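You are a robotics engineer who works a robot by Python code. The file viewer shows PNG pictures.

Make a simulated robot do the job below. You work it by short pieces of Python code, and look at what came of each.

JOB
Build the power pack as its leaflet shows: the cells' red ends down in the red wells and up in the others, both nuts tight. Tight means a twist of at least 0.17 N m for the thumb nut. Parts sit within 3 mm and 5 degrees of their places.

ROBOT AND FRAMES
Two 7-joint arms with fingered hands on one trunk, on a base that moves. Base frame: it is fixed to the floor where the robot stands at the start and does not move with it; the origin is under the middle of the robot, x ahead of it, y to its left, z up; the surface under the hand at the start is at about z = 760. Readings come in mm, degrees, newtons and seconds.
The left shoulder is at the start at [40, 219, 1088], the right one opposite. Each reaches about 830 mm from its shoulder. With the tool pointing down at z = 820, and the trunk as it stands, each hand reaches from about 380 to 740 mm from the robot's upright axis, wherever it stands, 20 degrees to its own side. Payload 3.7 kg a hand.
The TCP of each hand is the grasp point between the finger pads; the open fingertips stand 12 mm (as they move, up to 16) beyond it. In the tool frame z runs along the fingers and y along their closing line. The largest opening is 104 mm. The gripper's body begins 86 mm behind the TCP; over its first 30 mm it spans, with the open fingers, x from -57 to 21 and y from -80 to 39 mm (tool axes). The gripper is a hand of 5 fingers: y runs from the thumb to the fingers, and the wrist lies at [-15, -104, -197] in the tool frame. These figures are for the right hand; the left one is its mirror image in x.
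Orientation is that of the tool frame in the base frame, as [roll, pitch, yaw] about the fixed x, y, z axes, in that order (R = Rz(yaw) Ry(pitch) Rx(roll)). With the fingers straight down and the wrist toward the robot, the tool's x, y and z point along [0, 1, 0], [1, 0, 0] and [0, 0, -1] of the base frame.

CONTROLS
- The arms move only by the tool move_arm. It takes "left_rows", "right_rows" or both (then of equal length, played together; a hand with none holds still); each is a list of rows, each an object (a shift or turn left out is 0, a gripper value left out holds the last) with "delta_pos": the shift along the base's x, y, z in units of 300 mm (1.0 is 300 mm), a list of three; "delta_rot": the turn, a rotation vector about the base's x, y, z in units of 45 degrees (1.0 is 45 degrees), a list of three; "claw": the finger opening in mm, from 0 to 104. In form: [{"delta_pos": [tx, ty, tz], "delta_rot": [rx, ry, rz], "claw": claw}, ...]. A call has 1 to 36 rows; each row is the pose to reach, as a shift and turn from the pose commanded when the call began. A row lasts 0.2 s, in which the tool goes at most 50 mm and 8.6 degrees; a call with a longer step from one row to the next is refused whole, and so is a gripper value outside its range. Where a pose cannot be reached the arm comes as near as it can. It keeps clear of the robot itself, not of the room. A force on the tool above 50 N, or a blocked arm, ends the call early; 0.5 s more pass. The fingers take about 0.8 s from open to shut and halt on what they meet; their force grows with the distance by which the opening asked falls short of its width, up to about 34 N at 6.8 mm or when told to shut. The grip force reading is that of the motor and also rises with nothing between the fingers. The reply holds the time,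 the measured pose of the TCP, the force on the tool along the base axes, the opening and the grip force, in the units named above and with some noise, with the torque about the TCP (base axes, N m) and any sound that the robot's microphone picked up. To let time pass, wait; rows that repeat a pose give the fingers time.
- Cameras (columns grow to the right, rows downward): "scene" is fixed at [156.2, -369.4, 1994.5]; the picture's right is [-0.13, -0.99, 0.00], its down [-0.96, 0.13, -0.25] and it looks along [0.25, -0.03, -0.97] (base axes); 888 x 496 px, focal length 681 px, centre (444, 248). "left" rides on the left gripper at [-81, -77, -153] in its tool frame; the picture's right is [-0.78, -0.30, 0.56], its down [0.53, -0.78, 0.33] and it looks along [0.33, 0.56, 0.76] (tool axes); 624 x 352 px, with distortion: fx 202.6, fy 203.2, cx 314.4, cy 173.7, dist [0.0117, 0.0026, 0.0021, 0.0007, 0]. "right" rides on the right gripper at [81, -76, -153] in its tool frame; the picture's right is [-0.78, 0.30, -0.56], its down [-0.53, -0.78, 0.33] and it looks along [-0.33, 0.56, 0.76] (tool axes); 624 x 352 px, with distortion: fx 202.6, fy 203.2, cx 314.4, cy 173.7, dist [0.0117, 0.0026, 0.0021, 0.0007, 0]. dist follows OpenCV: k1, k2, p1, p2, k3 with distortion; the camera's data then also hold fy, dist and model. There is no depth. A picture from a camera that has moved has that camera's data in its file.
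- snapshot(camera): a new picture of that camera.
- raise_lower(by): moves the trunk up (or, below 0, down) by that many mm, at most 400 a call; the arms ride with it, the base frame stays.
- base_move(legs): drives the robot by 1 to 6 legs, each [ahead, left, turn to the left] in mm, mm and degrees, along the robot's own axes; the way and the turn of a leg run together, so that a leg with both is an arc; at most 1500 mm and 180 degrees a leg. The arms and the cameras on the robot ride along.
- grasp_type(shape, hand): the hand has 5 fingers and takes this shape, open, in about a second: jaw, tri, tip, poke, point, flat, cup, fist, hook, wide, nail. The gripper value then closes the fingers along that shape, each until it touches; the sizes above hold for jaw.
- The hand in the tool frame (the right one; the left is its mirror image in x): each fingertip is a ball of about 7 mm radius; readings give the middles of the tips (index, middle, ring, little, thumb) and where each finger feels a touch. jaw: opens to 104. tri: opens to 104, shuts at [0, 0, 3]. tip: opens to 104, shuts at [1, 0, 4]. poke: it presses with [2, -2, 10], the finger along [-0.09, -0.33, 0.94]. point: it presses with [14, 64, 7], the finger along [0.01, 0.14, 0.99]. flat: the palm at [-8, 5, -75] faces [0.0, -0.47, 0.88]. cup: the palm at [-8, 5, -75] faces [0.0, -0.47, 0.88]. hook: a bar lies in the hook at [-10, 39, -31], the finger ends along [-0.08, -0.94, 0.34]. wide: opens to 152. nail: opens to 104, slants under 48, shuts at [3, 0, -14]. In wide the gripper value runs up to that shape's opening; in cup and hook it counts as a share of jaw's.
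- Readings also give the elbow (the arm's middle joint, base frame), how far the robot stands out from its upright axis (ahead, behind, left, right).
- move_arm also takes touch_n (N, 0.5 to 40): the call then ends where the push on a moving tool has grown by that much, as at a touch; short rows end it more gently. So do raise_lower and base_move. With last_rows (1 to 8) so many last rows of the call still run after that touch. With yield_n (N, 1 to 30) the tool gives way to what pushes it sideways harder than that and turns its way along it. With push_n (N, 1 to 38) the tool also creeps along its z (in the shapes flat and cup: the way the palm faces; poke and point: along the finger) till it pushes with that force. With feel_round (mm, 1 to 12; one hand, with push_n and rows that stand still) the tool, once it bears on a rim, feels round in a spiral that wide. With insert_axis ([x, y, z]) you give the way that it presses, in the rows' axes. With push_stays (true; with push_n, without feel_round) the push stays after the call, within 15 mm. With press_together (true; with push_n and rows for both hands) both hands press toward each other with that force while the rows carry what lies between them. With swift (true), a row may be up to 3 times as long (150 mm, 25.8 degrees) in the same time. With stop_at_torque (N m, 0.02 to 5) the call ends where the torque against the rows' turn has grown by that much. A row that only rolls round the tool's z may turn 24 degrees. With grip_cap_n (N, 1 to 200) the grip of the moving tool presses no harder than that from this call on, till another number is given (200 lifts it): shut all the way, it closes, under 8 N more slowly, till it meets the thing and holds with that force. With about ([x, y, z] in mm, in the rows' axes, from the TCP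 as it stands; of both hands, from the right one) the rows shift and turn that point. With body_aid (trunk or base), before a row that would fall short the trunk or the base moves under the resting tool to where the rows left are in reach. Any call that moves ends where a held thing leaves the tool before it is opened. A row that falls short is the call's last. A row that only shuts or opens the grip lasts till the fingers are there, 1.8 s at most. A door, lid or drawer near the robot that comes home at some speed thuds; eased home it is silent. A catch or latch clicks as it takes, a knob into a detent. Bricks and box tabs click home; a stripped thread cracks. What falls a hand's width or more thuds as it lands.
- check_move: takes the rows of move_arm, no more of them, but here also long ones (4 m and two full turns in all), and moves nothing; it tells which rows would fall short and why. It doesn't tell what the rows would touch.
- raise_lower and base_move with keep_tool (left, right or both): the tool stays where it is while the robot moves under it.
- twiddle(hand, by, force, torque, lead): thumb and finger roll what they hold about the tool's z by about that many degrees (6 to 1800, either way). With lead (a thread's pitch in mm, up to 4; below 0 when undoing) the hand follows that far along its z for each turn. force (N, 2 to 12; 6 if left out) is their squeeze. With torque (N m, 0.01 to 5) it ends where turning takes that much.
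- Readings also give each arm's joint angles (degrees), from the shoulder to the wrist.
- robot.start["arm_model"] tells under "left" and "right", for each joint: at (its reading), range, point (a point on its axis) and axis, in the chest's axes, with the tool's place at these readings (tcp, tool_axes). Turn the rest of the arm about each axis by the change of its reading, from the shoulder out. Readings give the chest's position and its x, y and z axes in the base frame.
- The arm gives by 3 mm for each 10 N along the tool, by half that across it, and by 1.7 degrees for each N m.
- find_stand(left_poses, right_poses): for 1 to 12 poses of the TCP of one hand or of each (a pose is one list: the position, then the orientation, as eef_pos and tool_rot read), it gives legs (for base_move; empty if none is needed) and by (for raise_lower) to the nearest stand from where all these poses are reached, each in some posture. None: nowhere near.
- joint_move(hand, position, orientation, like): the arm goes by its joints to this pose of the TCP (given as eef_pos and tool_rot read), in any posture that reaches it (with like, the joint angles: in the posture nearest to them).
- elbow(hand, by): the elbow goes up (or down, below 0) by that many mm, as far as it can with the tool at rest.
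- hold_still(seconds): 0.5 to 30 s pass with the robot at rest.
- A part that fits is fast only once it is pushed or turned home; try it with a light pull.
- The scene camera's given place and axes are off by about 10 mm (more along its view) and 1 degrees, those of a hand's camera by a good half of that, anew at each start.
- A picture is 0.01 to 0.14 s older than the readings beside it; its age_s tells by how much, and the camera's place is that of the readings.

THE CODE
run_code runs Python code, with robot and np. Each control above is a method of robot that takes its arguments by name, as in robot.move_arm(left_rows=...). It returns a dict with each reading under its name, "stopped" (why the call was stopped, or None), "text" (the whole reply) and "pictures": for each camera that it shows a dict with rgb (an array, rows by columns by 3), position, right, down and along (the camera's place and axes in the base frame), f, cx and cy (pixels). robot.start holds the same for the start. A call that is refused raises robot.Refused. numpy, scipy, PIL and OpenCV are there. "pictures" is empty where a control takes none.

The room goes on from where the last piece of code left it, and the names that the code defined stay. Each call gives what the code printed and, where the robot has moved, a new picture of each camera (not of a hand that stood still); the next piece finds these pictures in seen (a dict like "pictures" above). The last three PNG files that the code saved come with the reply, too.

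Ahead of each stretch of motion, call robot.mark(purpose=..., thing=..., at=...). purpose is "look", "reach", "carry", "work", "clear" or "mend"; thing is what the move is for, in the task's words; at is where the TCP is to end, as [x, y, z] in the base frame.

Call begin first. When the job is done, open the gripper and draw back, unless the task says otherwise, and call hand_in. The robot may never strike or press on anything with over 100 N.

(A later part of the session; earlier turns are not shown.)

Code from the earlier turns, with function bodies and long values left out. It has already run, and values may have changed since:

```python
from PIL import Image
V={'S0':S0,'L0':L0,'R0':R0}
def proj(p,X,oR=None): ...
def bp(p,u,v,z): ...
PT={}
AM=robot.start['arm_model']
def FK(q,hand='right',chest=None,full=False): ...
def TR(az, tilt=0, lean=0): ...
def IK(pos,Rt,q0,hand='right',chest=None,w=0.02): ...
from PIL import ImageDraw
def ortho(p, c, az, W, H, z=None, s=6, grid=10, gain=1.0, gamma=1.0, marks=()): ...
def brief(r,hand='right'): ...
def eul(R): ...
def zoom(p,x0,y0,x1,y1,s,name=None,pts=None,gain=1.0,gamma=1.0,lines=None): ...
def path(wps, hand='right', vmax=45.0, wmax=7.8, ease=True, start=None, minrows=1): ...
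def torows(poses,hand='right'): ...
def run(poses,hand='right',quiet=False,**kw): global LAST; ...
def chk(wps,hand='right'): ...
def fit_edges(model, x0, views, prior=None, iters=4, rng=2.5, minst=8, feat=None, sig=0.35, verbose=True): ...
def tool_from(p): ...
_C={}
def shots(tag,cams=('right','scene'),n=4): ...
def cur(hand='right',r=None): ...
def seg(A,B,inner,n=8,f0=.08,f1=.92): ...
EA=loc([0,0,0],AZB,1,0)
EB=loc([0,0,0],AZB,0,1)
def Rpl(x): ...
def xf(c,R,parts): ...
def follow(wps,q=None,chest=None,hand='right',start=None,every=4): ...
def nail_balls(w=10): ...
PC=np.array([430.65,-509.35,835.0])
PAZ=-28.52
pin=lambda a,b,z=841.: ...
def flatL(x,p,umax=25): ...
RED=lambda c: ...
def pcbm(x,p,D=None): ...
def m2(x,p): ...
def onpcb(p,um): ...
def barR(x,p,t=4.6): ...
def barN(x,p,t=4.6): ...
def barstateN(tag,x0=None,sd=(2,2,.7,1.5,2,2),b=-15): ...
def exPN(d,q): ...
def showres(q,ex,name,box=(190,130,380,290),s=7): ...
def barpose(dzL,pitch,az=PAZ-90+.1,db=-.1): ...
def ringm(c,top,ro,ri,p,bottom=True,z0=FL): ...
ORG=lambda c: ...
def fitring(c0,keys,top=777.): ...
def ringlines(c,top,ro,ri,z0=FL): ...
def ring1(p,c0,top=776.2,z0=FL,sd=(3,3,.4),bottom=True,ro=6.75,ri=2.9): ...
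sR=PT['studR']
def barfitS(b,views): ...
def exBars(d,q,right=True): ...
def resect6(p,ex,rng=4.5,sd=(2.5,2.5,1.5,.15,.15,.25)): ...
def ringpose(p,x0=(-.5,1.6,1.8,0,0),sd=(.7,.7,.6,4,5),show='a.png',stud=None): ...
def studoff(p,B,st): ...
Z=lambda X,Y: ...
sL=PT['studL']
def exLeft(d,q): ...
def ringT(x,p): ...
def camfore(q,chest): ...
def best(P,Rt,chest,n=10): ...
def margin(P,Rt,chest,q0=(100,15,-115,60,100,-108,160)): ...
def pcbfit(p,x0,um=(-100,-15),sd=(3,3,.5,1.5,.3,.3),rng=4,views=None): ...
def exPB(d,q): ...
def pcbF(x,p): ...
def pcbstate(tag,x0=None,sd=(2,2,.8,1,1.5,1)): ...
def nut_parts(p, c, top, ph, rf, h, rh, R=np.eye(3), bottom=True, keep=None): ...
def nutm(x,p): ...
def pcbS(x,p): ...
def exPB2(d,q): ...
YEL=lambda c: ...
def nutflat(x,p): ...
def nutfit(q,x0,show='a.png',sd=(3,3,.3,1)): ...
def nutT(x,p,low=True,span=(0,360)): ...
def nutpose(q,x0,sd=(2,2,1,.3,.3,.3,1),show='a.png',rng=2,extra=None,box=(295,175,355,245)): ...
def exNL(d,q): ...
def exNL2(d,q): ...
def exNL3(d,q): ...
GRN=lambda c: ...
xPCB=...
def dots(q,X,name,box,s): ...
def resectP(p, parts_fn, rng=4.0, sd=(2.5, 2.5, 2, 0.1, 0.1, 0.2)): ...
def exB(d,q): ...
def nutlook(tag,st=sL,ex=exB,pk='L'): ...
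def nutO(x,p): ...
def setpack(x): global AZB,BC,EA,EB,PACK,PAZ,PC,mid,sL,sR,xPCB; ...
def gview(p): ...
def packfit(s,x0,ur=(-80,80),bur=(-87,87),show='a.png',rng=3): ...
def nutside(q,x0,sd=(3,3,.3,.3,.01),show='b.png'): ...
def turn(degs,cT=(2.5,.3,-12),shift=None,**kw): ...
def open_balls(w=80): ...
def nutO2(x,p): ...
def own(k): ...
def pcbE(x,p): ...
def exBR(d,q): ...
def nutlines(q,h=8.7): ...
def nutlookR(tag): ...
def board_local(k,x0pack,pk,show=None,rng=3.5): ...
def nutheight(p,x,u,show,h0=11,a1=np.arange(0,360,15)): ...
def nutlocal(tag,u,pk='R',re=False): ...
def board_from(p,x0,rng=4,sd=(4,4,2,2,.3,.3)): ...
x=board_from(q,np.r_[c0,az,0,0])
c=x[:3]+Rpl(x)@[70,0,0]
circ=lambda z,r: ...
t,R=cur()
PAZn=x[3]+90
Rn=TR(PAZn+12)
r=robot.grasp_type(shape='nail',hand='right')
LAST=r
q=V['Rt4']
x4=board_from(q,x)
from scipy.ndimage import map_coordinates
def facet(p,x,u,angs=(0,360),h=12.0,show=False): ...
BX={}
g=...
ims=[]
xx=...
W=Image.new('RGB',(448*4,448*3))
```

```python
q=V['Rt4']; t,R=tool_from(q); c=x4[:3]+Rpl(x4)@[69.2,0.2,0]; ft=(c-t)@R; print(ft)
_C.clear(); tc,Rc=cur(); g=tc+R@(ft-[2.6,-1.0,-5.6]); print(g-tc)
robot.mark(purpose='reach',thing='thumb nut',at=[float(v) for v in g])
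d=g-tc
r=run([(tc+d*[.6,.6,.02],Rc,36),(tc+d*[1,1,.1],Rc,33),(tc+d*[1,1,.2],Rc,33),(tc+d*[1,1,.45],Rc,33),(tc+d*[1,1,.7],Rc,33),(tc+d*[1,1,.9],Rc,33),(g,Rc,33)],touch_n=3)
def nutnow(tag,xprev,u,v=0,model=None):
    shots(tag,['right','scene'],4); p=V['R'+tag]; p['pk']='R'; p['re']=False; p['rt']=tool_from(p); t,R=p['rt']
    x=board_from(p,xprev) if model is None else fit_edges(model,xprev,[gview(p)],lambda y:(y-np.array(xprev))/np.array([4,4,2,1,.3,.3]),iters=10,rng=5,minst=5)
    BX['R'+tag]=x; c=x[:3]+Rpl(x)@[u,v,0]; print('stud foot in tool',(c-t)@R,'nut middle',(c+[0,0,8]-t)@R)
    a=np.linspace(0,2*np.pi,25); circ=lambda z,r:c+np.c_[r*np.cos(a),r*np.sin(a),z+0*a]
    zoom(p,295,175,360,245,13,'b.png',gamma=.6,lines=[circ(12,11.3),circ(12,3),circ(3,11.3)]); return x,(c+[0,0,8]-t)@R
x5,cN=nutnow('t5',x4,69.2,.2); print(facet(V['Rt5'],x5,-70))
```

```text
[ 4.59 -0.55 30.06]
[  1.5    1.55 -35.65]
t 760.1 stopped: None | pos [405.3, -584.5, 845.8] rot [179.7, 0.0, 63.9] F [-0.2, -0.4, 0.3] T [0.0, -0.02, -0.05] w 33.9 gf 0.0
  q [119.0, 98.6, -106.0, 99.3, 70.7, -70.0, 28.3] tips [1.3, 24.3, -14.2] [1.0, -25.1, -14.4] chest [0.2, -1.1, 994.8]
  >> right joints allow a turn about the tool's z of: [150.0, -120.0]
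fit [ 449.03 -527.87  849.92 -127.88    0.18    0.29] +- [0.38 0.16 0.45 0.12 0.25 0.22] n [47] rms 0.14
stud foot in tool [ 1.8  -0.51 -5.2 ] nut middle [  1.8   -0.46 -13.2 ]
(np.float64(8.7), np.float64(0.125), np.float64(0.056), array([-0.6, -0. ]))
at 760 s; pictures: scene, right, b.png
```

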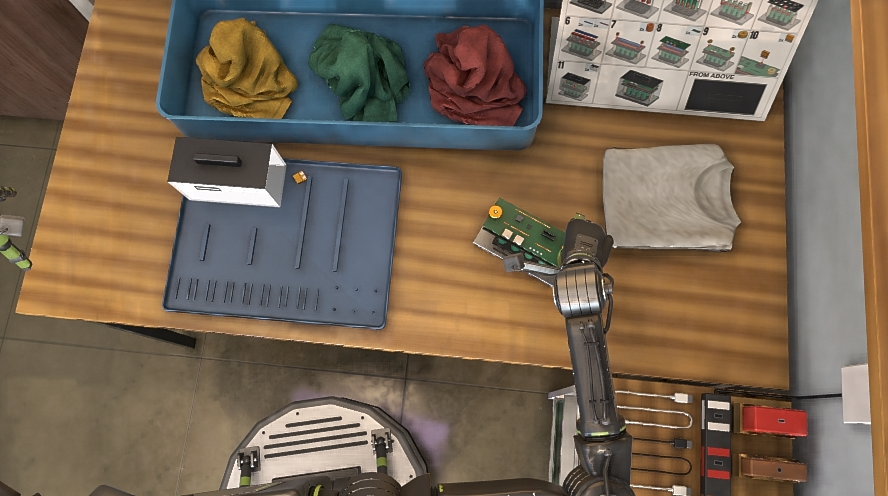

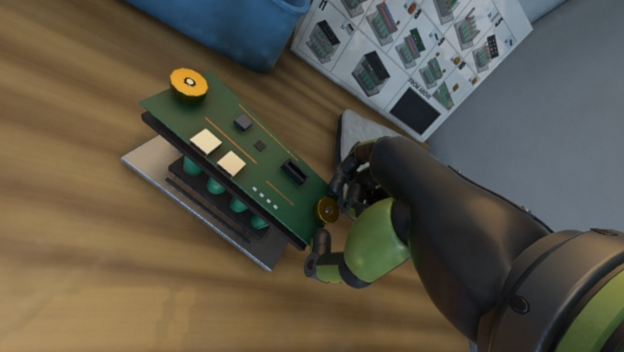

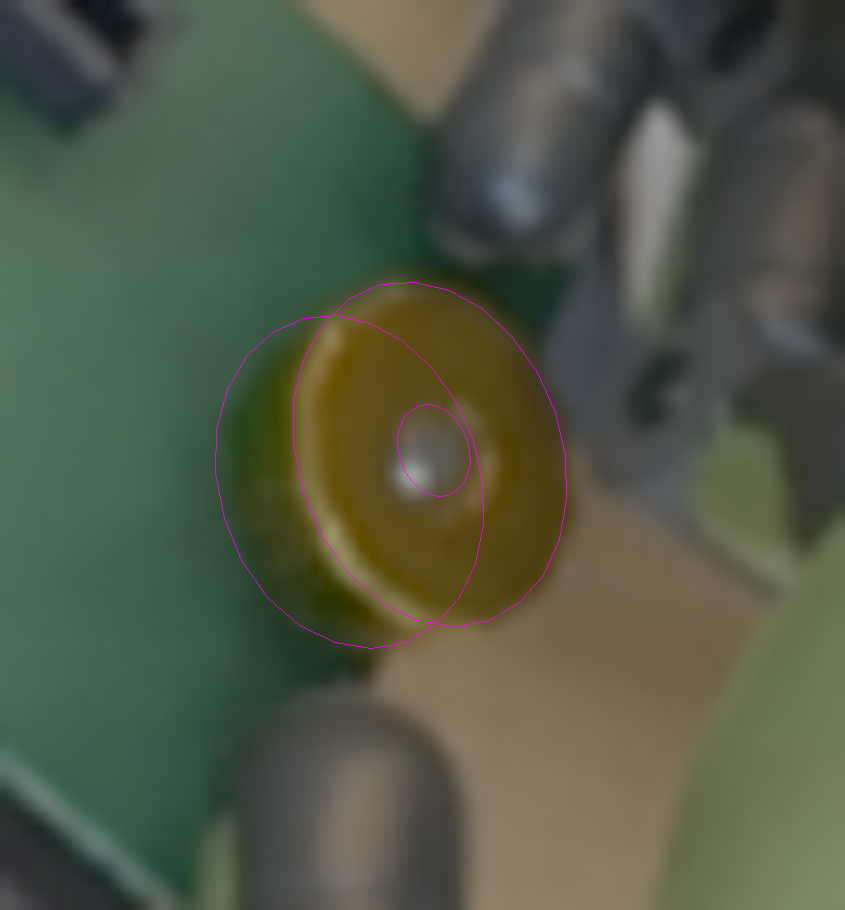

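```python
def tighten(cT=(3.2,-.3,-14),target=.24,cap=23,maxturn=60):
    t,R=cur(); r=run([(t,R,0)],grip_cap_n=cap); tot=0; ok=False
    if r['right_width']<7 or np.hypot(*r['right_force'][:2])>6: print('poor grip')
    else:
        for k in range(4):
            T0=LAST['right_ft_torque'][2]; y0=LAST['right_tool_rot'][2]
            degs=list(np.arange(2.5,22.6,2.5)) if T0<.12 else list(np.arange(1.5,12.1,1.5))
            r=turn(degs,cT=cT,stop_at_torque=float(np.clip(target-T0,.04,.4))); tot+=y0-r['right_tool_rot'][2]
            T=r['right_ft_torque'][2]
            if T>=target-.025: ok=True; break
            if r['right_width']<6 or (r['stopped'] and 'torque' not in r['stopped']) or np.hypot(*r['right_force'][:2])>6 or tot>maxturn-15: break
    p=dict(robot.snapshot(camera='right')['pictures']['right']); p['cam']='right'; V['last_grip']=p
    r=robot.move_arm(right_rows=[{'claw':32}]); globals()['LAST']=r; brief(r); print('turned',round(tot,1),'reached',ok); return ok
_C.clear(); t,R=cur(); robot.mark(purpose='work',thing='thumb nut',at=[float(v) for v in t])
r=run([(t+R@[-.7,.4,.8],R,30)],quiet=True)
ok=tighten()
x6,cN=nutnow('t6',x5,69.2,.2); print(facet(V['Rt6'],x6,-70))
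```

```text
t 762.0 stopped: None | pos [404.7, -585.9, 844.6] rot [179.7, 0.0, 63.8] F [-2.7, -1.8, 0.2] T [0.02, -0.02, 0.08] w 13.5 gf 23.2
  q [118.9, 98.7, -106.1, 99.2, 70.6, -69.8, 28.2] tips [3.2, 12.0, -15.4] [1.8, -15.8, -15.5] chest [-0.3, -1.9, 993.5]
  >> left_mean force: [-0.14, 0.15, -0.1]
  >> right_mean force: [-0.66, -0.68, 0.12]
  >> right_touch: [[4.2, 9.3, -14.8], -, -, -, [2.5, -11.3, -16.0]]
  >> right joints allow a turn about the tool's z of: [150.0, -120.0]
t 765.0 stopped: None | pos [402.0, -586.7, 843.0] rot [179.9, -0.5, 41.4] F [-5.8, -1.8, 1.6] T [0.02, -0.11, 0.16] w 11.5 gf 23.0
  q [116.1, 95.4, -105.3, 102.9, 59.5, -79.5, 56.3] tips [3.8, 12.1, -13.7] [-0.6, -14.1, -16.6] chest [-0.7, -1.0, 994.3]
  >> right_touch: [[4.9, 8.7, -13.9], -, -, -, [1.2, -12.3, -16.5]]
  >> right joints allow a turn about the tool's z of: [130.0, -140.0]
t 767.1 stopped: None | pos [401.9, -587.0, 842.7] rot [180.0, -0.4, 41.4] F [-0.7, 1.1, 1.0] T [-0.02, -0.01, 0.01] w 31.5 gf 0.0
  q [116.0, 95.6, -105.1, 102.9, 59.5, -79.6, 56.2] tips [1.5, 22.7, -12.9] [1.1, -24.3, -15.2] chest [0.8, -1.8, 993.7]
  >> left_mean force: [-0.07, 0.13, -0.09]
  >> right_mean force: [-1.28, -0.73, 0.4]
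  >> right joints allow a turn about the tool's z of: [130.0, -140.0]
turned 22.4 reached False
fit [ 449.67 -527.9   849.28 -127.04    0.19    0.33] +- [0.18 0.15 0.35 0.08 0.3  0.2 ] n [42] rms 0.1
stud foot in tool [ 5.62  1.53 -6.24] nut middle [  5.67   1.54 -14.24]
(np.float64(25.1), np.float64(0.092), np.float64(0.128), array([-5.8, -0.2]))
at 767 s; pictures: scene, right, b.png
```

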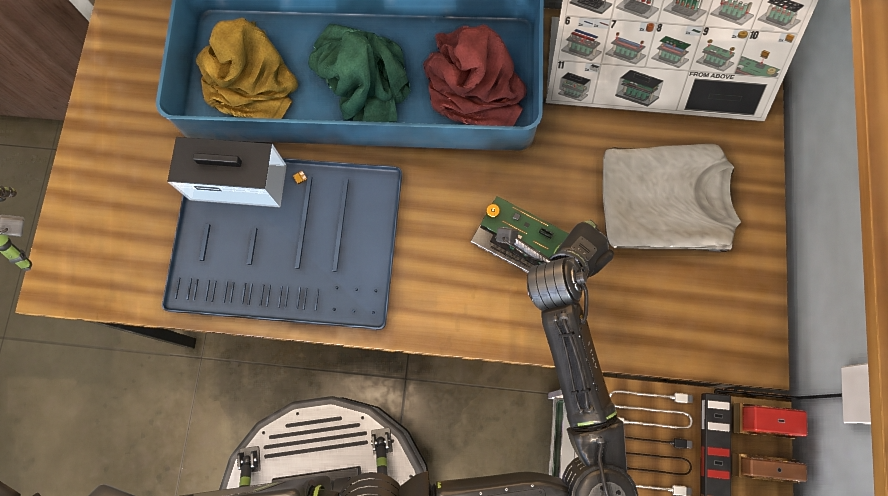

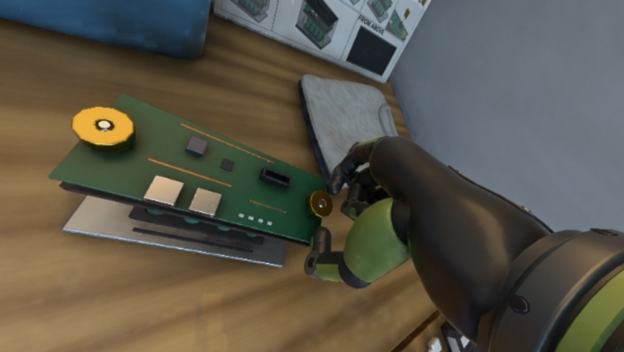

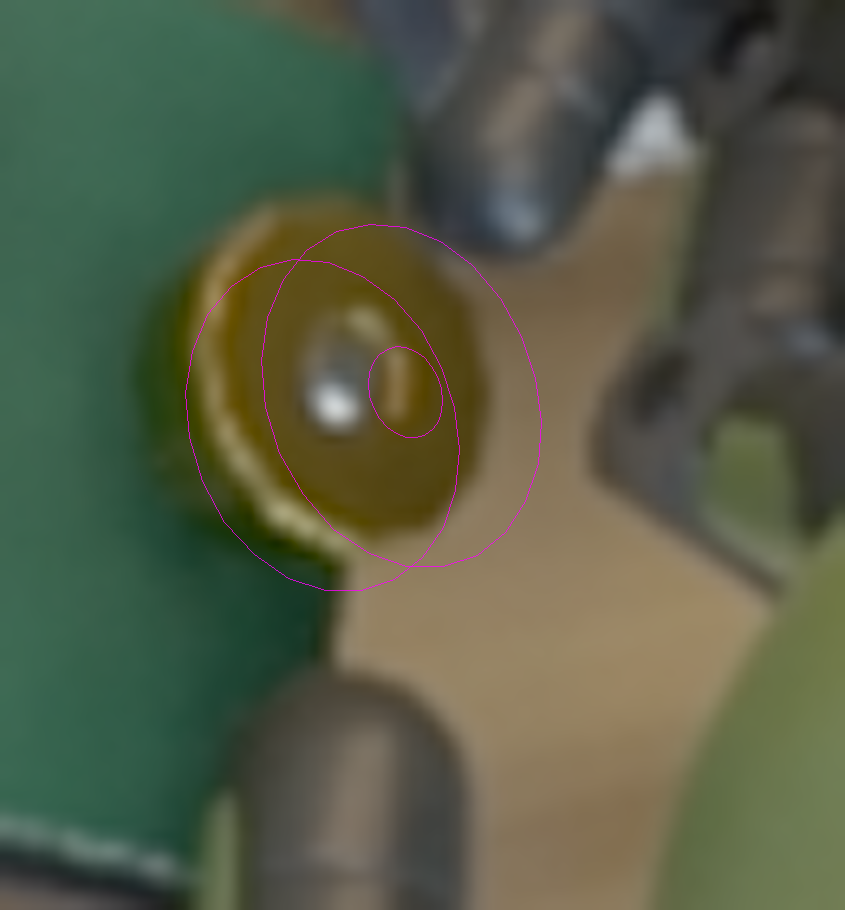

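```python
q=V['Rt6']; x0=x6.copy(); x0[:3]+=Rpl(x6)@[-5,0,0]; x6=board_from(q,x0); BX['Rt6']=x6; print(facet(q,x6,-70))
def facetR(p,x,u=69.2,v=.2,angs=(-55,75),h=11.6):
    R=Rpl(np.r_[x[:4],0,0]); c=x[:3]+R@[u,v,h]; f=p['f32']; F=f[...,2]+.5*f[...,1]
    th=np.radians(np.arange(angs[0],angs[1],2.)); rr=np.arange(9,14.5,.05)
    X=c+(np.stack([np.outer(np.cos(th),rr),np.outer(np.sin(th),rr),np.zeros((len(th),len(rr)))],-1))@R.T
    uv=proj(p,X.reshape(-1,3)); S=map_coordinates(F,[uv[:,1],uv[:,0]],order=3).reshape(len(th),len(rr))
    g=np.clip(np.gradient(S,axis=1),0,None)**3; re=(g*rr).sum(1)/(g.sum(1)+1e-9); s=th-th.mean()
    A=np.c_[np.ones_like(s),s,s**2,s**3,np.cos(12*th),np.sin(12*th)]; k=np.linalg.lstsq(A,re,rcond=None)[0]
    return round(float(np.degrees(np.arctan2(k[-1],k[-2]))/12%30),1),round(float(np.hypot(*k[-2:])),3),round(float((re-A@k).std()),3)
for k in ('Rm12','Rm13','Rt1','Rt2','Rt4','Rt5','Rt6'): print(k,facetR(V[k],BX[k]),facetR(V[k],BX[k],angs=(-40,50)))
print(packfit(V['St6'],[23,-13,-8.7],ur=(-80,20),bur=(-88,-40),rng=4))
p=V['last_grip']; zoom(p,295,175,360,245,13,'b.png',gamma=.55)
print({k:LAST[k] for k in ('stands out','robot x, y, heading','chest position','left_eef_pos','left_tool_rot','left_joint angles')})
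```

```text
fit [ 453.01 -523.46  849.35 -127.08    0.12    0.27] +- [0.17 0.11 0.3  0.07 0.24 0.19] n [49] rms 0.11
(np.float64(9.5), np.float64(0.158), np.float64(0.067), array([-0.5, -0.3]))
Rm12 (13.9, 0.103, 0.11) (17.0, 0.093, 0.057)
Rm13 (10.0, 0.12, 0.115) (12.0, 0.138, 0.059)
Rt1 (12.1, 0.141, 0.118) (11.0, 0.125, 0.04)
Rt2 (12.4, 0.162, 0.135) (12.9, 0.129, 0.065)
Rt4 (16.2, 0.1, 0.121) (18.0, 0.098, 0.07)
Rt5 (19.6, 0.168, 0.167) (20.2, 0.188, 0.092)
Rt6 (11.6, 0.134, 0.126) (9.6, 0.179, 0.08)
fit [ 24.37 -13.61  -7.91] +- [0.22 0.19 0.25] n [13, 31] rms 0.33
[ 24.37 -13.61  -7.91]
{'stands out': [590.0, 426.0, 511.0, 645.0], 'robot x, y, heading': [0.6, -1.7, -0.3], 'chest position': [0.8, -1.8, 993.7], 'left_eef_pos': [516.9, 254.0, 1030.2], 'left_tool_rot': [-179.9, 0.0, 104.9], 'left_joint angles': [107.1, 46.7, -68.6, 95.6, 71.5, -104.7, 56.4]}
at 767 s; pictures: a.png, b.png
```

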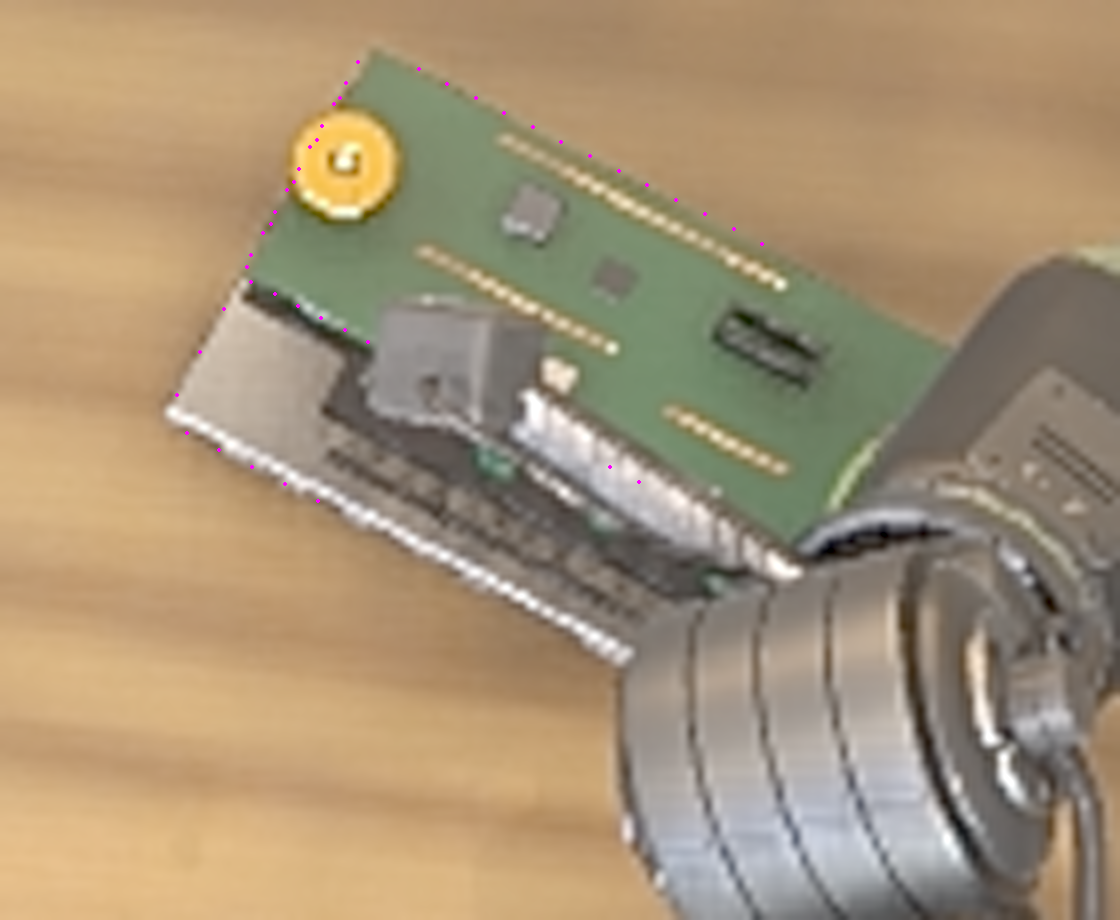

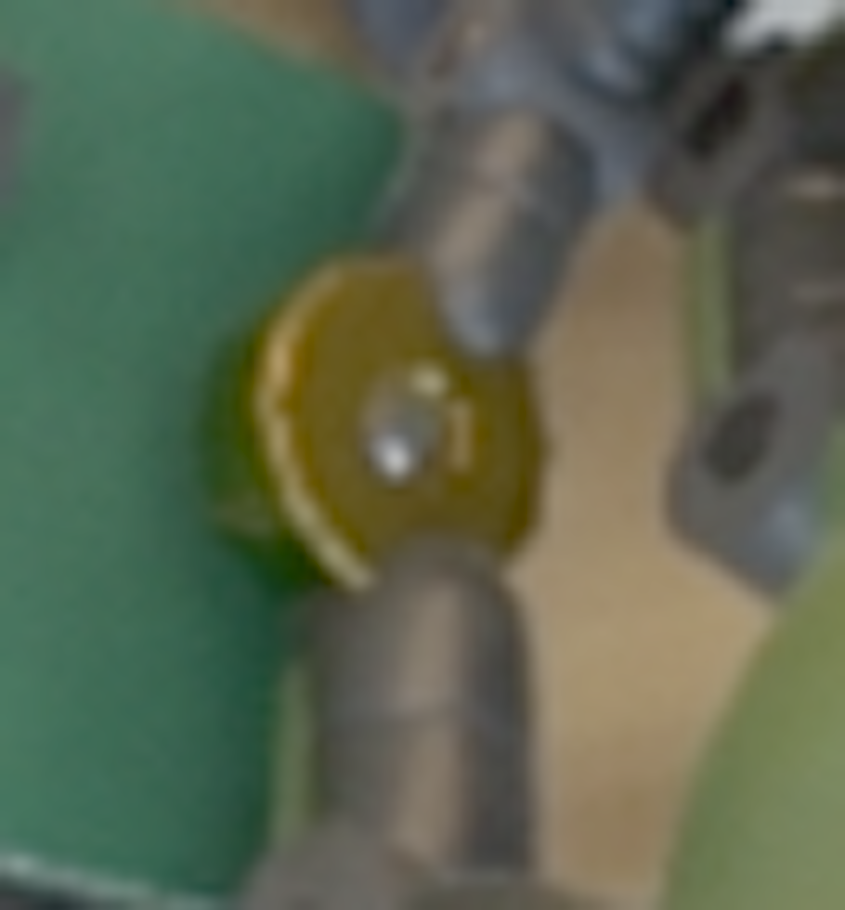

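```python
q=np.array(LAST['left_joint angles'],float); p,R,pts,axs=FK(q,'left',LAST['chest position'],True); print(np.round(pts),np.linalg.norm(pts[3]-pts[1]),np.linalg.norm(pts[5]-pts[3]),AM['left']['range'])
print(PC,PAZ,pin(-5,-39,773))
tipF=np.array([18,106,-19.])
for az,lean in ((PAZ-12,10),(PAZ-12,18),(PAZ-22,15)):
    RL=TR(az,0,lean); gL=pin(-10,-39,780)-RL@tipF; print(az,lean,gL,gL+RL@[15,-104,-197])
    print(robot.find_stand(left_poses=[list(map(float,np.r_[gL,eul(RL)]))])['text'][:300])
    print(robot.check_move(left_rows=torows([(gL+[0,0,120],RL,None),(gL,RL,None)],'left'))['text'][:500])
```

```text
[[  39.  151.  994.]
 [  39.  219.  994.]
 [ 102.  289. 1013.]
 [ 258.  438. 1069.]
 [ 316.  385. 1123.]
 [ 411.  244. 1228.]
 [ 443.  253. 1184.]] 317.7908563030264 293.52405801682994 [[-66.0, 170.0], [-23.0, 147.0], [-147.0, 147.0], [2.0, 144.0], [-164.0, 164.0], [-115.0, 115.0], [-172.0, 172.0]]
[ 455.02 -522.96  835.  ] -36.43287377264666 [ 426.61 -495.77  773.  ]
-48.43287377264666 10 [ 349.04 -428.06  742.88] [ 269.61 -315.88  918.83]
legs: [[0.0, -150.0, 0.0]]
by: 0.0
left hand would fall short: row 1, 2 (row 1: joint 2 at its end (1 is at the shoulder); short by 124.0 mm and 11.0 degrees; no clear posture reaches the last pose from here; it does with the base 0.0 mm ahead and -100.0 to the left; with body_aid the robot looks for a place from which the rows are in reach)
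left fingertips at the last pose, as now bent (base frame): [[383.0, -474.0, 751.0], [397.0, -463.0, 750.0], [410.0, -452.0, 754.0], [417.0, -437.0, 772.0], [311.0, -383.0, 731.0]]
-48.43287377264666 18 [ 353.12 -432.66  729.17] [ 258.33 -303.16  884.39]
legs: [[0.0, -150.0, 0.0]]
by: 0.0
left hand would fall short: row 1, 2 (row 1: joint 2 at its end (1 is at the shoulder); short by 114.0 mm and 10.0 degrees; no clear posture reaches the last pose from here; it does with the base 0.0 mm ahead and -100.0 to the left; with body_aid the robot looks for a place from which the rows are in reach)
left fingertips at the last pose, as now bent (base frame): [[386.0, -477.0, 745.0], [400.0, -467.0, 744.0], [412.0, -455.0, 748.0], [418.0, -439.0, 766.0], [317.0, -390.0, 710.0]]
-58.43287377264666 15 [ 363.22 -418.13  734.21] [ 296.72 -281.24  897.58]
legs: [[0.0, -150.0, 0.0]]
by: 0.0
left hand would fall short: row 1, 2 (row 1: joint 2 at its end (1 is at the shoulder); short by 77.0 mm and 8.0 degrees; no clear posture reaches the last pose from here; it does with the base -71.0 mm ahead and -71.0 to the left; with body_aid the robot looks for a place from which the rows are in reach)
left fingertips at the last pose, as now bent (base frame): [[388.0, -468.0, 747.0], [404.0, -460.0, 746.0], [418.0, -451.0, 750.0], [427.0, -437.0, 768.0], [334.0, -368.0, 718.0]]
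at 767 s; pictures: scene
```

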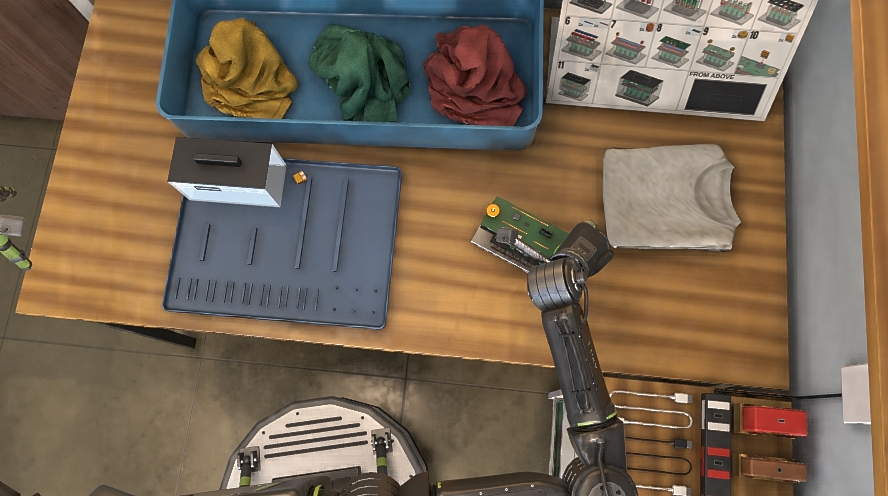

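```python
s=V['St6']
for z in (0,300,500,700): print(z,bp(s,550,440,z).round(),bp(s,430,490,z).round(),bp(s,222,490,z).round())
print('table edge',bp(s,450,354,763),bp(s,330,343,763))
RL=TR(PAZ-14,0,14); gL=pin(-10,-39,780)-RL@tipF
rp=[np.r_[sR[:2],845,eul(TR(PAZ-10))],np.r_[sR[:2],845,eul(TR(PAZ-45))],np.r_[sL[:2],845,eul(TR(PAZ-10))],np.r_[sL[:2],845,eul(TR(PAZ-55))]]
print(robot.find_stand(left_poses=[list(map(float,np.r_[gL,eul(RL)])),list(map(float,np.r_[gL+[-20,25,60],eul(RL)]))],right_poses=[list(map(float,a)) for a in rp])['text'][:300])
ch=np.array(LAST['chest position'])
for dy in (-150,-190):
    q,e,a,m=IK(gL,RL,np.array([90,-5,-60,50,60,-60,60.]),'left',ch+[0,dy,0]); pts=FK(q,'left',ch+[0,dy,0],True)[2]; print(dy,q.round(),round(e,1),round(m,1),pts[3].round(),pts[5].round())
zoom(s,200,330,660,496,3,'a.png',gamma=.7)
```

```text
0 [  70. -606.    0.] [ -17. -255.    0.] [ 61. 319.  -0.]
300 [  82. -568.  300.] [   9. -270.  300.] [ 75. 217. 300.]
500 [  90. -543.  500.] [  26. -281.  500.] [ 84. 149. 500.]
700 [  99. -518.  700.] [  43. -291.  700.] [ 93.  81. 700.]
table edge [ 271.2  -359.71  763.  ] [ 320.52 -148.43  763.  ]
legs: [[0.0, -150.0, 0.0]]
by: 0.0
-150 [ 66. -12. -88.  94.  25. -68.  59.] 0.1 11.2 [319. -15. 870.] [ 270. -303.  902.]
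-190 [ 65.  -5. -88. 102.  24. -70.  59.] 0.0 18.2 [326. -17. 864.] [ 270. -303.  902.]
at 767 s; pictures: scene, a.png
```

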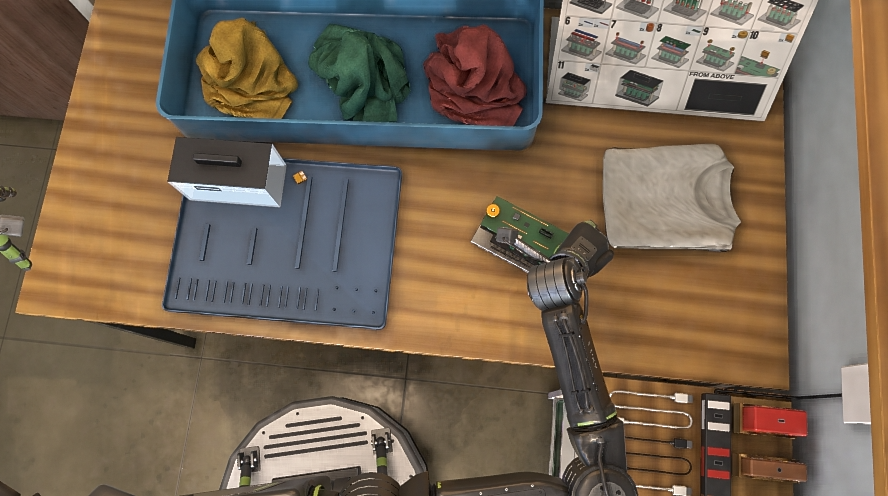

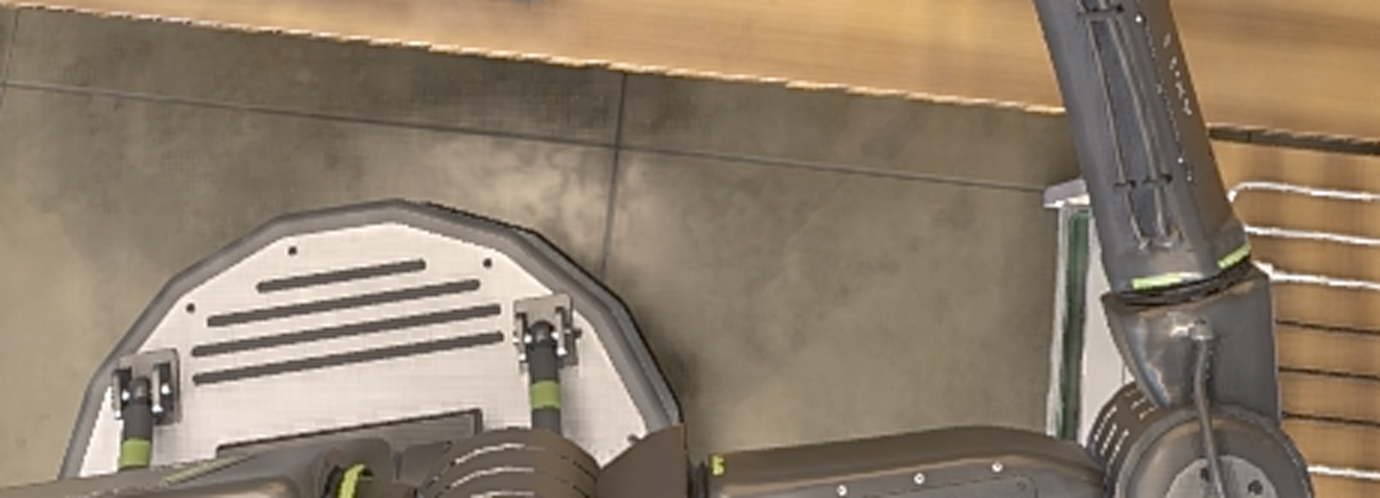

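```python
_C.clear(); t,R=cur(); g=t+R@[8.5,1.5,0]+[0,0,22]
robot.mark(purpose='mend',thing='base',at=[float(v) for v in gL])
r=run([(t+[0,0,8],R,33),(t+R@[3,.5,0]+[0,0,18],R,33),(g,R,33)],quiet=True)
r=robot.base_move(legs=[[0,-150,0]],keep_tool='right'); LAST=r; brief(r)
r=robot.grasp_type(shape='flat',hand='left'); LAST=r; brief(r,'left')
print({k:LAST[k] for k in ('stands out','robot x, y, heading','left_fingertips','left_elbow','right_elbow')})
shots('h1',['right','scene','left'],3)
```

```text
t 771.8 stopped: None | pos [409.9, -584.1, 866.9] rot [-179.8, -0.1, 41.4] F [0.3, 0.0, -0.2] T [0.0, -0.01, 0.03] w 33.1 gf 0.1
  q [112.2, 82.7, -99.4, 122.0, 62.0, -96.3, 83.1] tips [2.5, 23.8, -12.7] [2.0, -25.1, -15.4] chest [0.6, -152.1, 994.2]
t 772.7 stopped: None | pos [518.2, 99.6, 1030.4] rot [-179.8, 0.0, 104.6] F [-0.1, 0.1, 0.2] T [-0.03, -0.02, 0.03] w 0.0 gf 0.2
  q [107.1, 46.7, -68.6, 95.6, 71.5, -104.7, 56.4] tips [-11.2, 92.8, -20.4] [-49.5, 51.0, -44.4] chest [0.6, -152.2, 994.2]
{'stands out': [627.0, 426.0, 512.0, 599.0], 'robot x, y, heading': [-1.4, -154.8, -0.1], 'left_fingertips': [[-11.2, 92.8, -20.4], [11.2, 105.5, -17.6], [32.4, 94.6, -21.3], [53.1, 71.4, -32.4], [-49.5, 51.0, -44.4]], 'left_elbow': [261.6, 282.9, 1071.9], 'right_elbow': [93.5, -683.9, 1014.3]}
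at 773 s; pictures: scene, right, left
```

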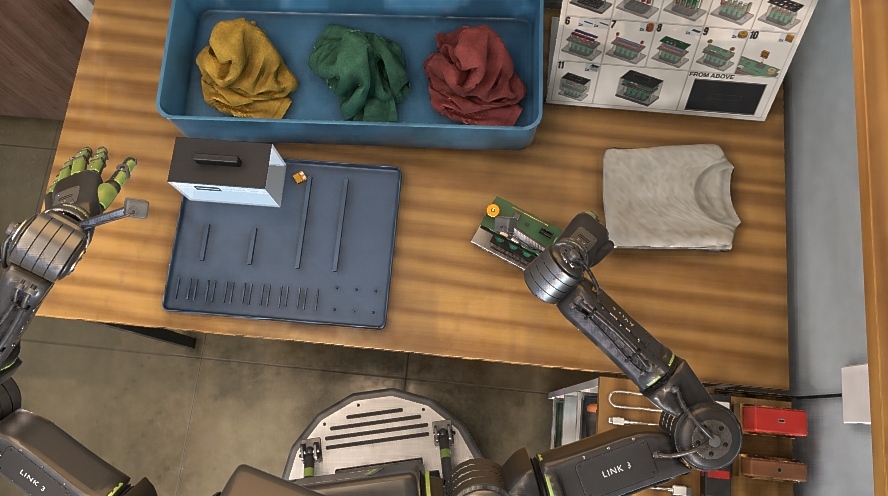

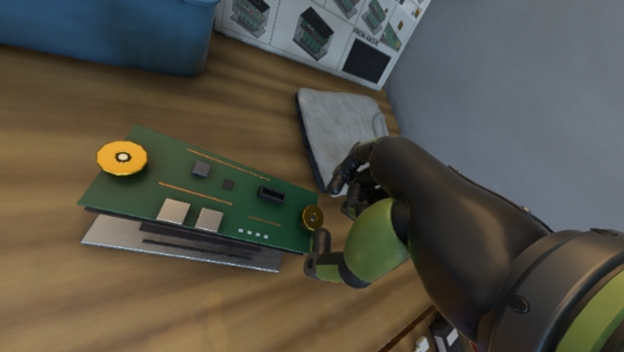

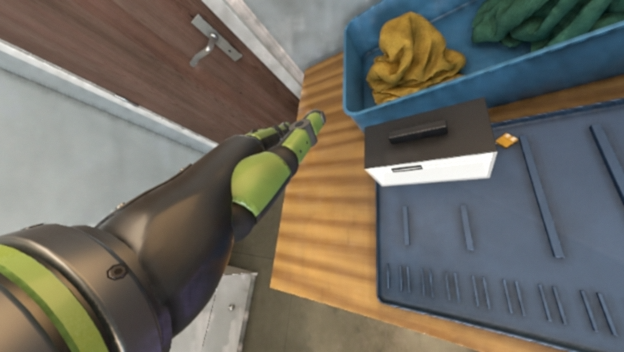

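```python
tipM=np.array([11.2,105.5,-17.6]); RL=TR(PAZ-26,0,11); gH=pin(-2,-54,797)-RL@tipM; gL=pin(-2,-38,780)-RL@tipM; print(gH,gL)
wps=[(np.array([440,-130,930.]),TR(-25,0,5),None),(gH+[-5,50,45],TR(PAZ-20,0,10),None),(gH,RL,None)]
follow(wps,hand='left'); t=chk(wps,'left'); print(t[:400])
robot.mark(purpose='reach',thing='base',at=[float(v) for v in gL])
r=run(path(wps,'left'),hand='left'); print(LAST['left_elbow'],LAST['right_eef_pos'])
shots('h2',['right','scene','left'],3)
t,R=cur('left'); F=np.array(LAST['left_fingertips'])@R.T+t
zoom(V['Sh2'],420,200,560,320,8,'a.png',gamma=.7,pts={n:f for n,f in zip('imrlt',F)},lines=[[PT['bsNL'],PT['bsNR']]])
zoom(V['Lh2'],200,60,440,240,5,'b.png',gamma=.7,pts={n:f for n,f in zip('imrlt',F)},lines=[[PT['bsNL'],PT['bsNR']]])
```

```text
[ 356.46 -405.63  759.59] [ 369.33 -415.14  742.59]
[ 106.   46.  -68.   97.   72. -104.   57.] err 0.0 elbow [ 262.  283. 1067.] cam-forearm 54
[100.  39. -68. 113.  72. -94.  61.] err 0.0 elbow [ 292.  254. 1046.] cam-forearm 59
[ 93.  26. -73. 119.  64. -85.  62.] err 0.0 elbow [ 332.  190. 1018.] cam-forearm 67
[ 87.   9. -81. 117.  52. -76.  63.] err 0.0 elbow [355. 100. 982.] cam-forearm 73
[ 78.  -6. -91.  96.  44. -56.  50.] err 0.0 elbow [346.  16. 930.] cam-forearm 84
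every row is in reach
every row is in reach
left fingertips at the last pose, as now bent (base frame): [[387.0, -487.0, 797.0], [412.0, -487.0, 797.0], [426.0, -468.0, 798.0], [433.0, -437.0, 805.0], [332.0, -464.0, 812.0]]
t 776.8 stopped: None | pos [354.5, -402.6, 760.5] rot [169.1, -0.2, 27.9] F [0.0, 0.4, -0.4] T [0.03, -0.02, -0.04] w 0.0 gf 0.1
  q [77.6, -4.6, -90.5, 98.2, 42.6, -57.6, 50.5] tips [-10.9, 92.8, -20.8] [-39.6, 57.2, -47.0] chest [1.4, -152.6, 995.1]
  >> left joints allow a turn about the tool's z of: [90.0, -60.0]
[346.5, 19.1, 929.1] [409.5, -584.9, 865.7]
at 777 s; pictures: scene, left, a.png, b.png
```

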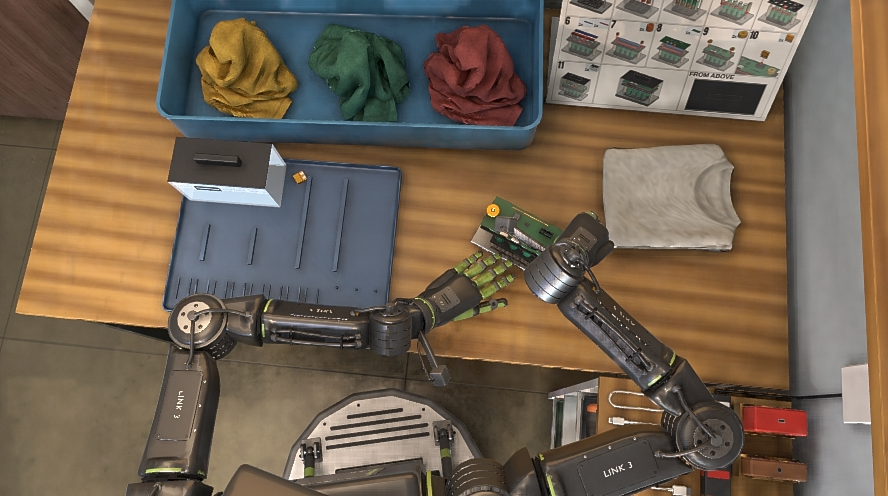

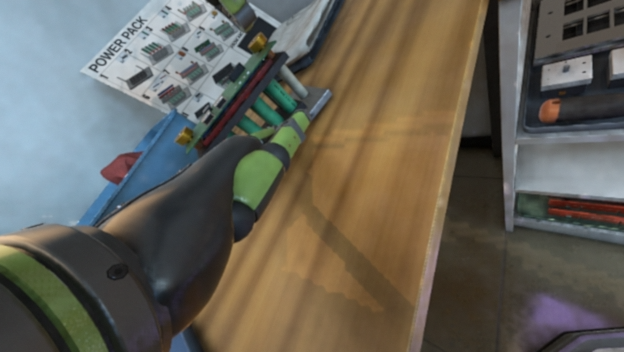

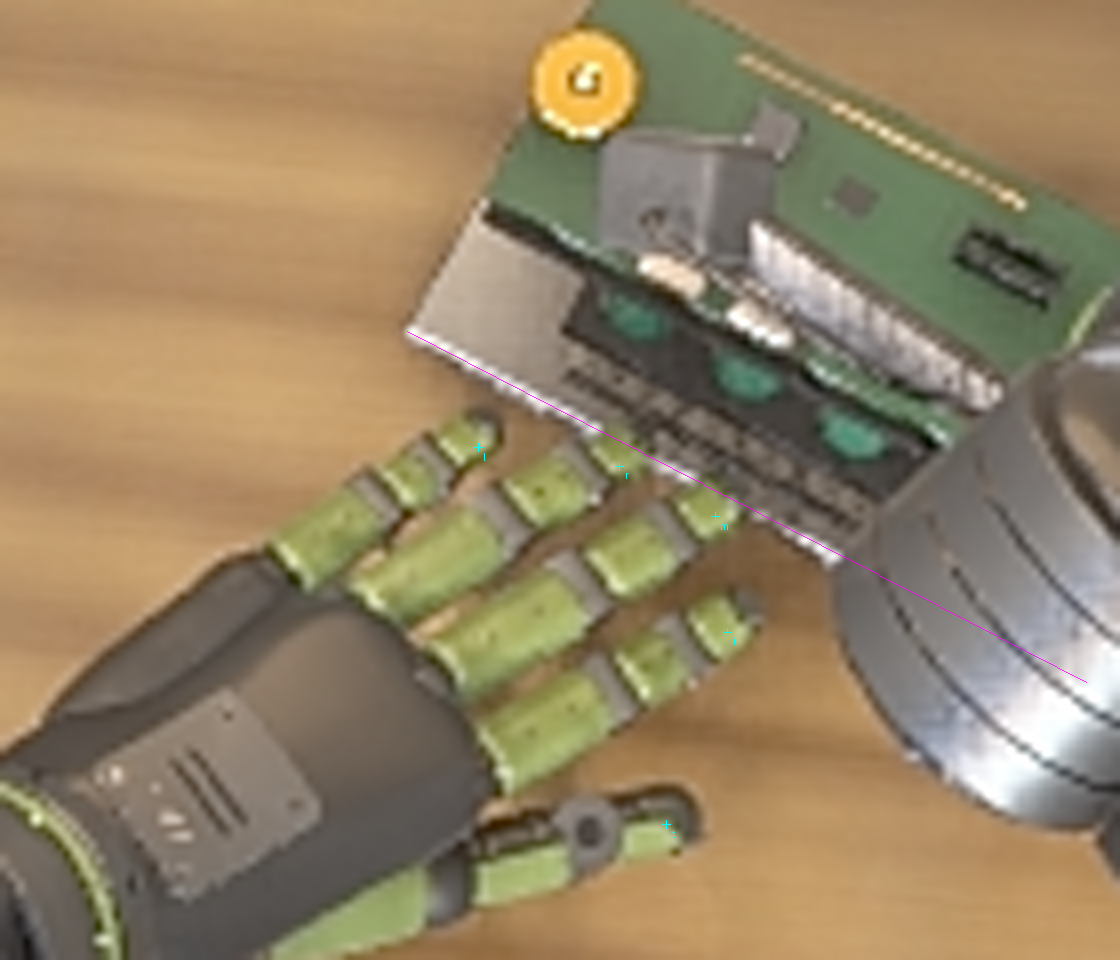

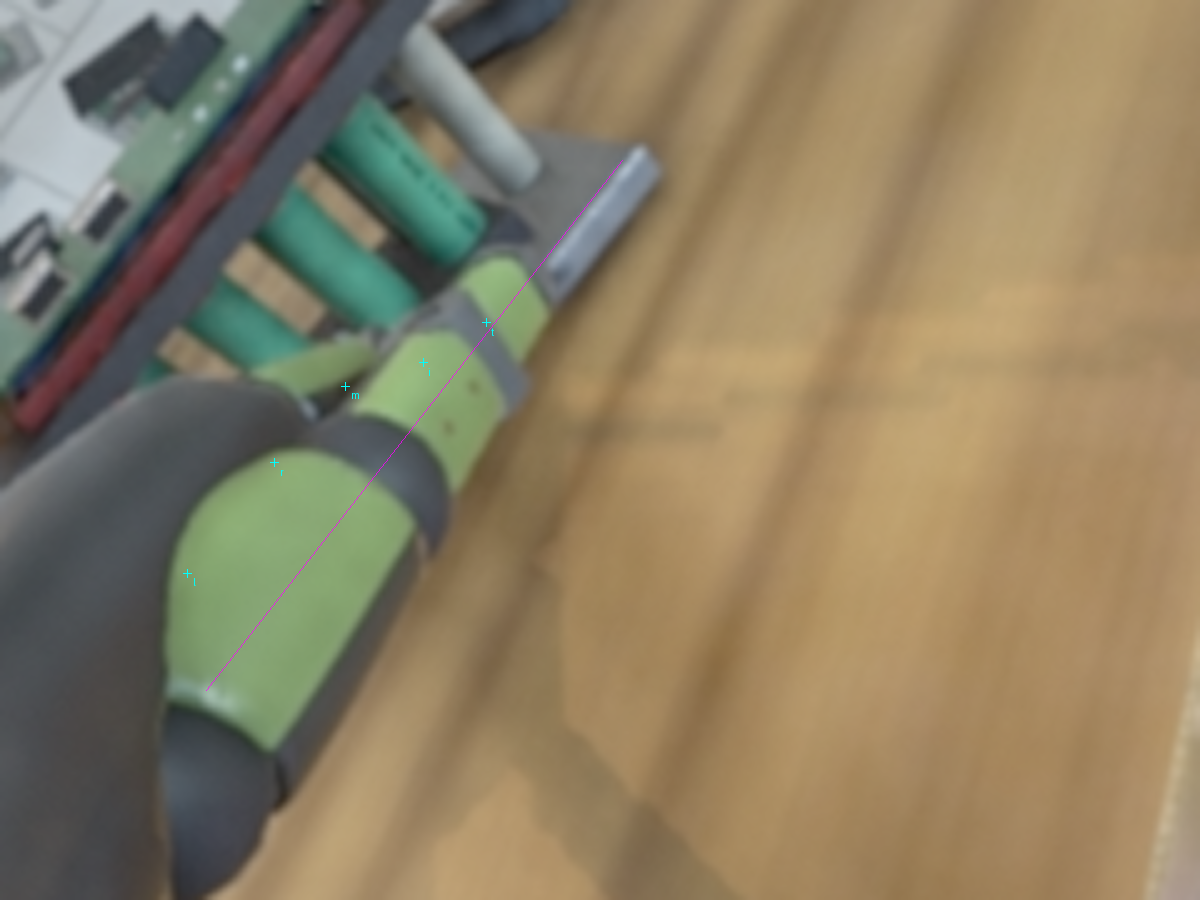

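```python
print([(round((f-PC)@EA,1),round((f-PC)@EB,1),round(f[2],1)) for f in F])
zoom(V['Lh2'],165,20,335,165,7,'b.png',gamma=.7)
bnow=((F[1]-PC)@EB+(F[2]-PC)@EB)/2+1.5; s=(-38-bnow)*EB; dz=F[1][2]-780; print(s,dz)
t,R=cur('left')
r=run([(t+s*.5-[0,0,2],R,None),(t+s*.95-[0,0,6],R,None),(t+s-[0,0,dz*.7],R,None),(t+s-[0,0,dz-1],R,None),(t+s-[0,0,dz+2],R,None),(t+s-[0,0,dz+5],R,None)],hand='left',touch_n=3)
shots('h3',['scene'],3); t,R=cur('left'); F=np.array(LAST['left_fingertips'])@R.T+t; print([(round((f-PC)@EA,1),round((f-PC)@EB,1),round(f[2],1)) for f in F])
zoom(V['Sh3'],420,200,560,320,8,'a.png',gamma=.7,pts={n:f for n,f in zip('imrlt',F)},lines=[[PT['bsNL'],PT['bsNR']]])
```

```text
[(np.float64(10.8), np.float64(-79.0), np.float64(797.9)), (np.float64(-3.6), np.float64(-57.0), np.float64(799.0)), (np.float64(-27.6), np.float64(-57.3), np.float64(801.1)), (np.float64(-57.1), np.float64(-69.7), np.float64(806.4)), (np.float64(19.1), np.float64(-127.4), np.float64(816.8))]
[ 14.23 -10.46   0.  ] 18.961619367548906
t 779.0 stopped: stopped in row 6 (left hand): the force on the tool changed by as much as was asked; the commanded pose now lies on the row's line, as far along as the tool got | pos [369.6, -412.6, 742.3] rot [168.9, -0.2, 27.8] F [-0.4, 1.2, -0.9] T [-0.1, -0.08, -0.04] w 0.0 gf 0.1
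  q [76.3, -6.2, -92.1, 92.8, 42.1, -53.7, 48.7] tips [-10.9, 92.8, -20.8] [-39.6, 57.2, -47.0] chest [1.3, -152.5, 994.8]
  >> left_touch: [-, [12.9, 111.0, -16.5], -, -, -]
  >> left joints allow a turn about the tool's z of: [80.0, -50.0]
  >> stopped in row 6 (left hand): the force on the tool changed by as much as was asked; the commanded pose now lies on the row's line, as far along as the tool got
[(np.float64(10.9), np.float64(-61.0), np.float64(780.3)), (np.float64(-3.9), np.float64(-40.2), np.float64(782.1)), (np.float64(-27.5), np.float64(-39.3), np.float64(783.6)), (np.float64(-57.0), np.float64(-51.7), np.float64(788.8)), (np.float64(19.2), np.float64(-109.5), np.float64(799.0))]
at 779 s; pictures: scene, left, b.png, a.png
```

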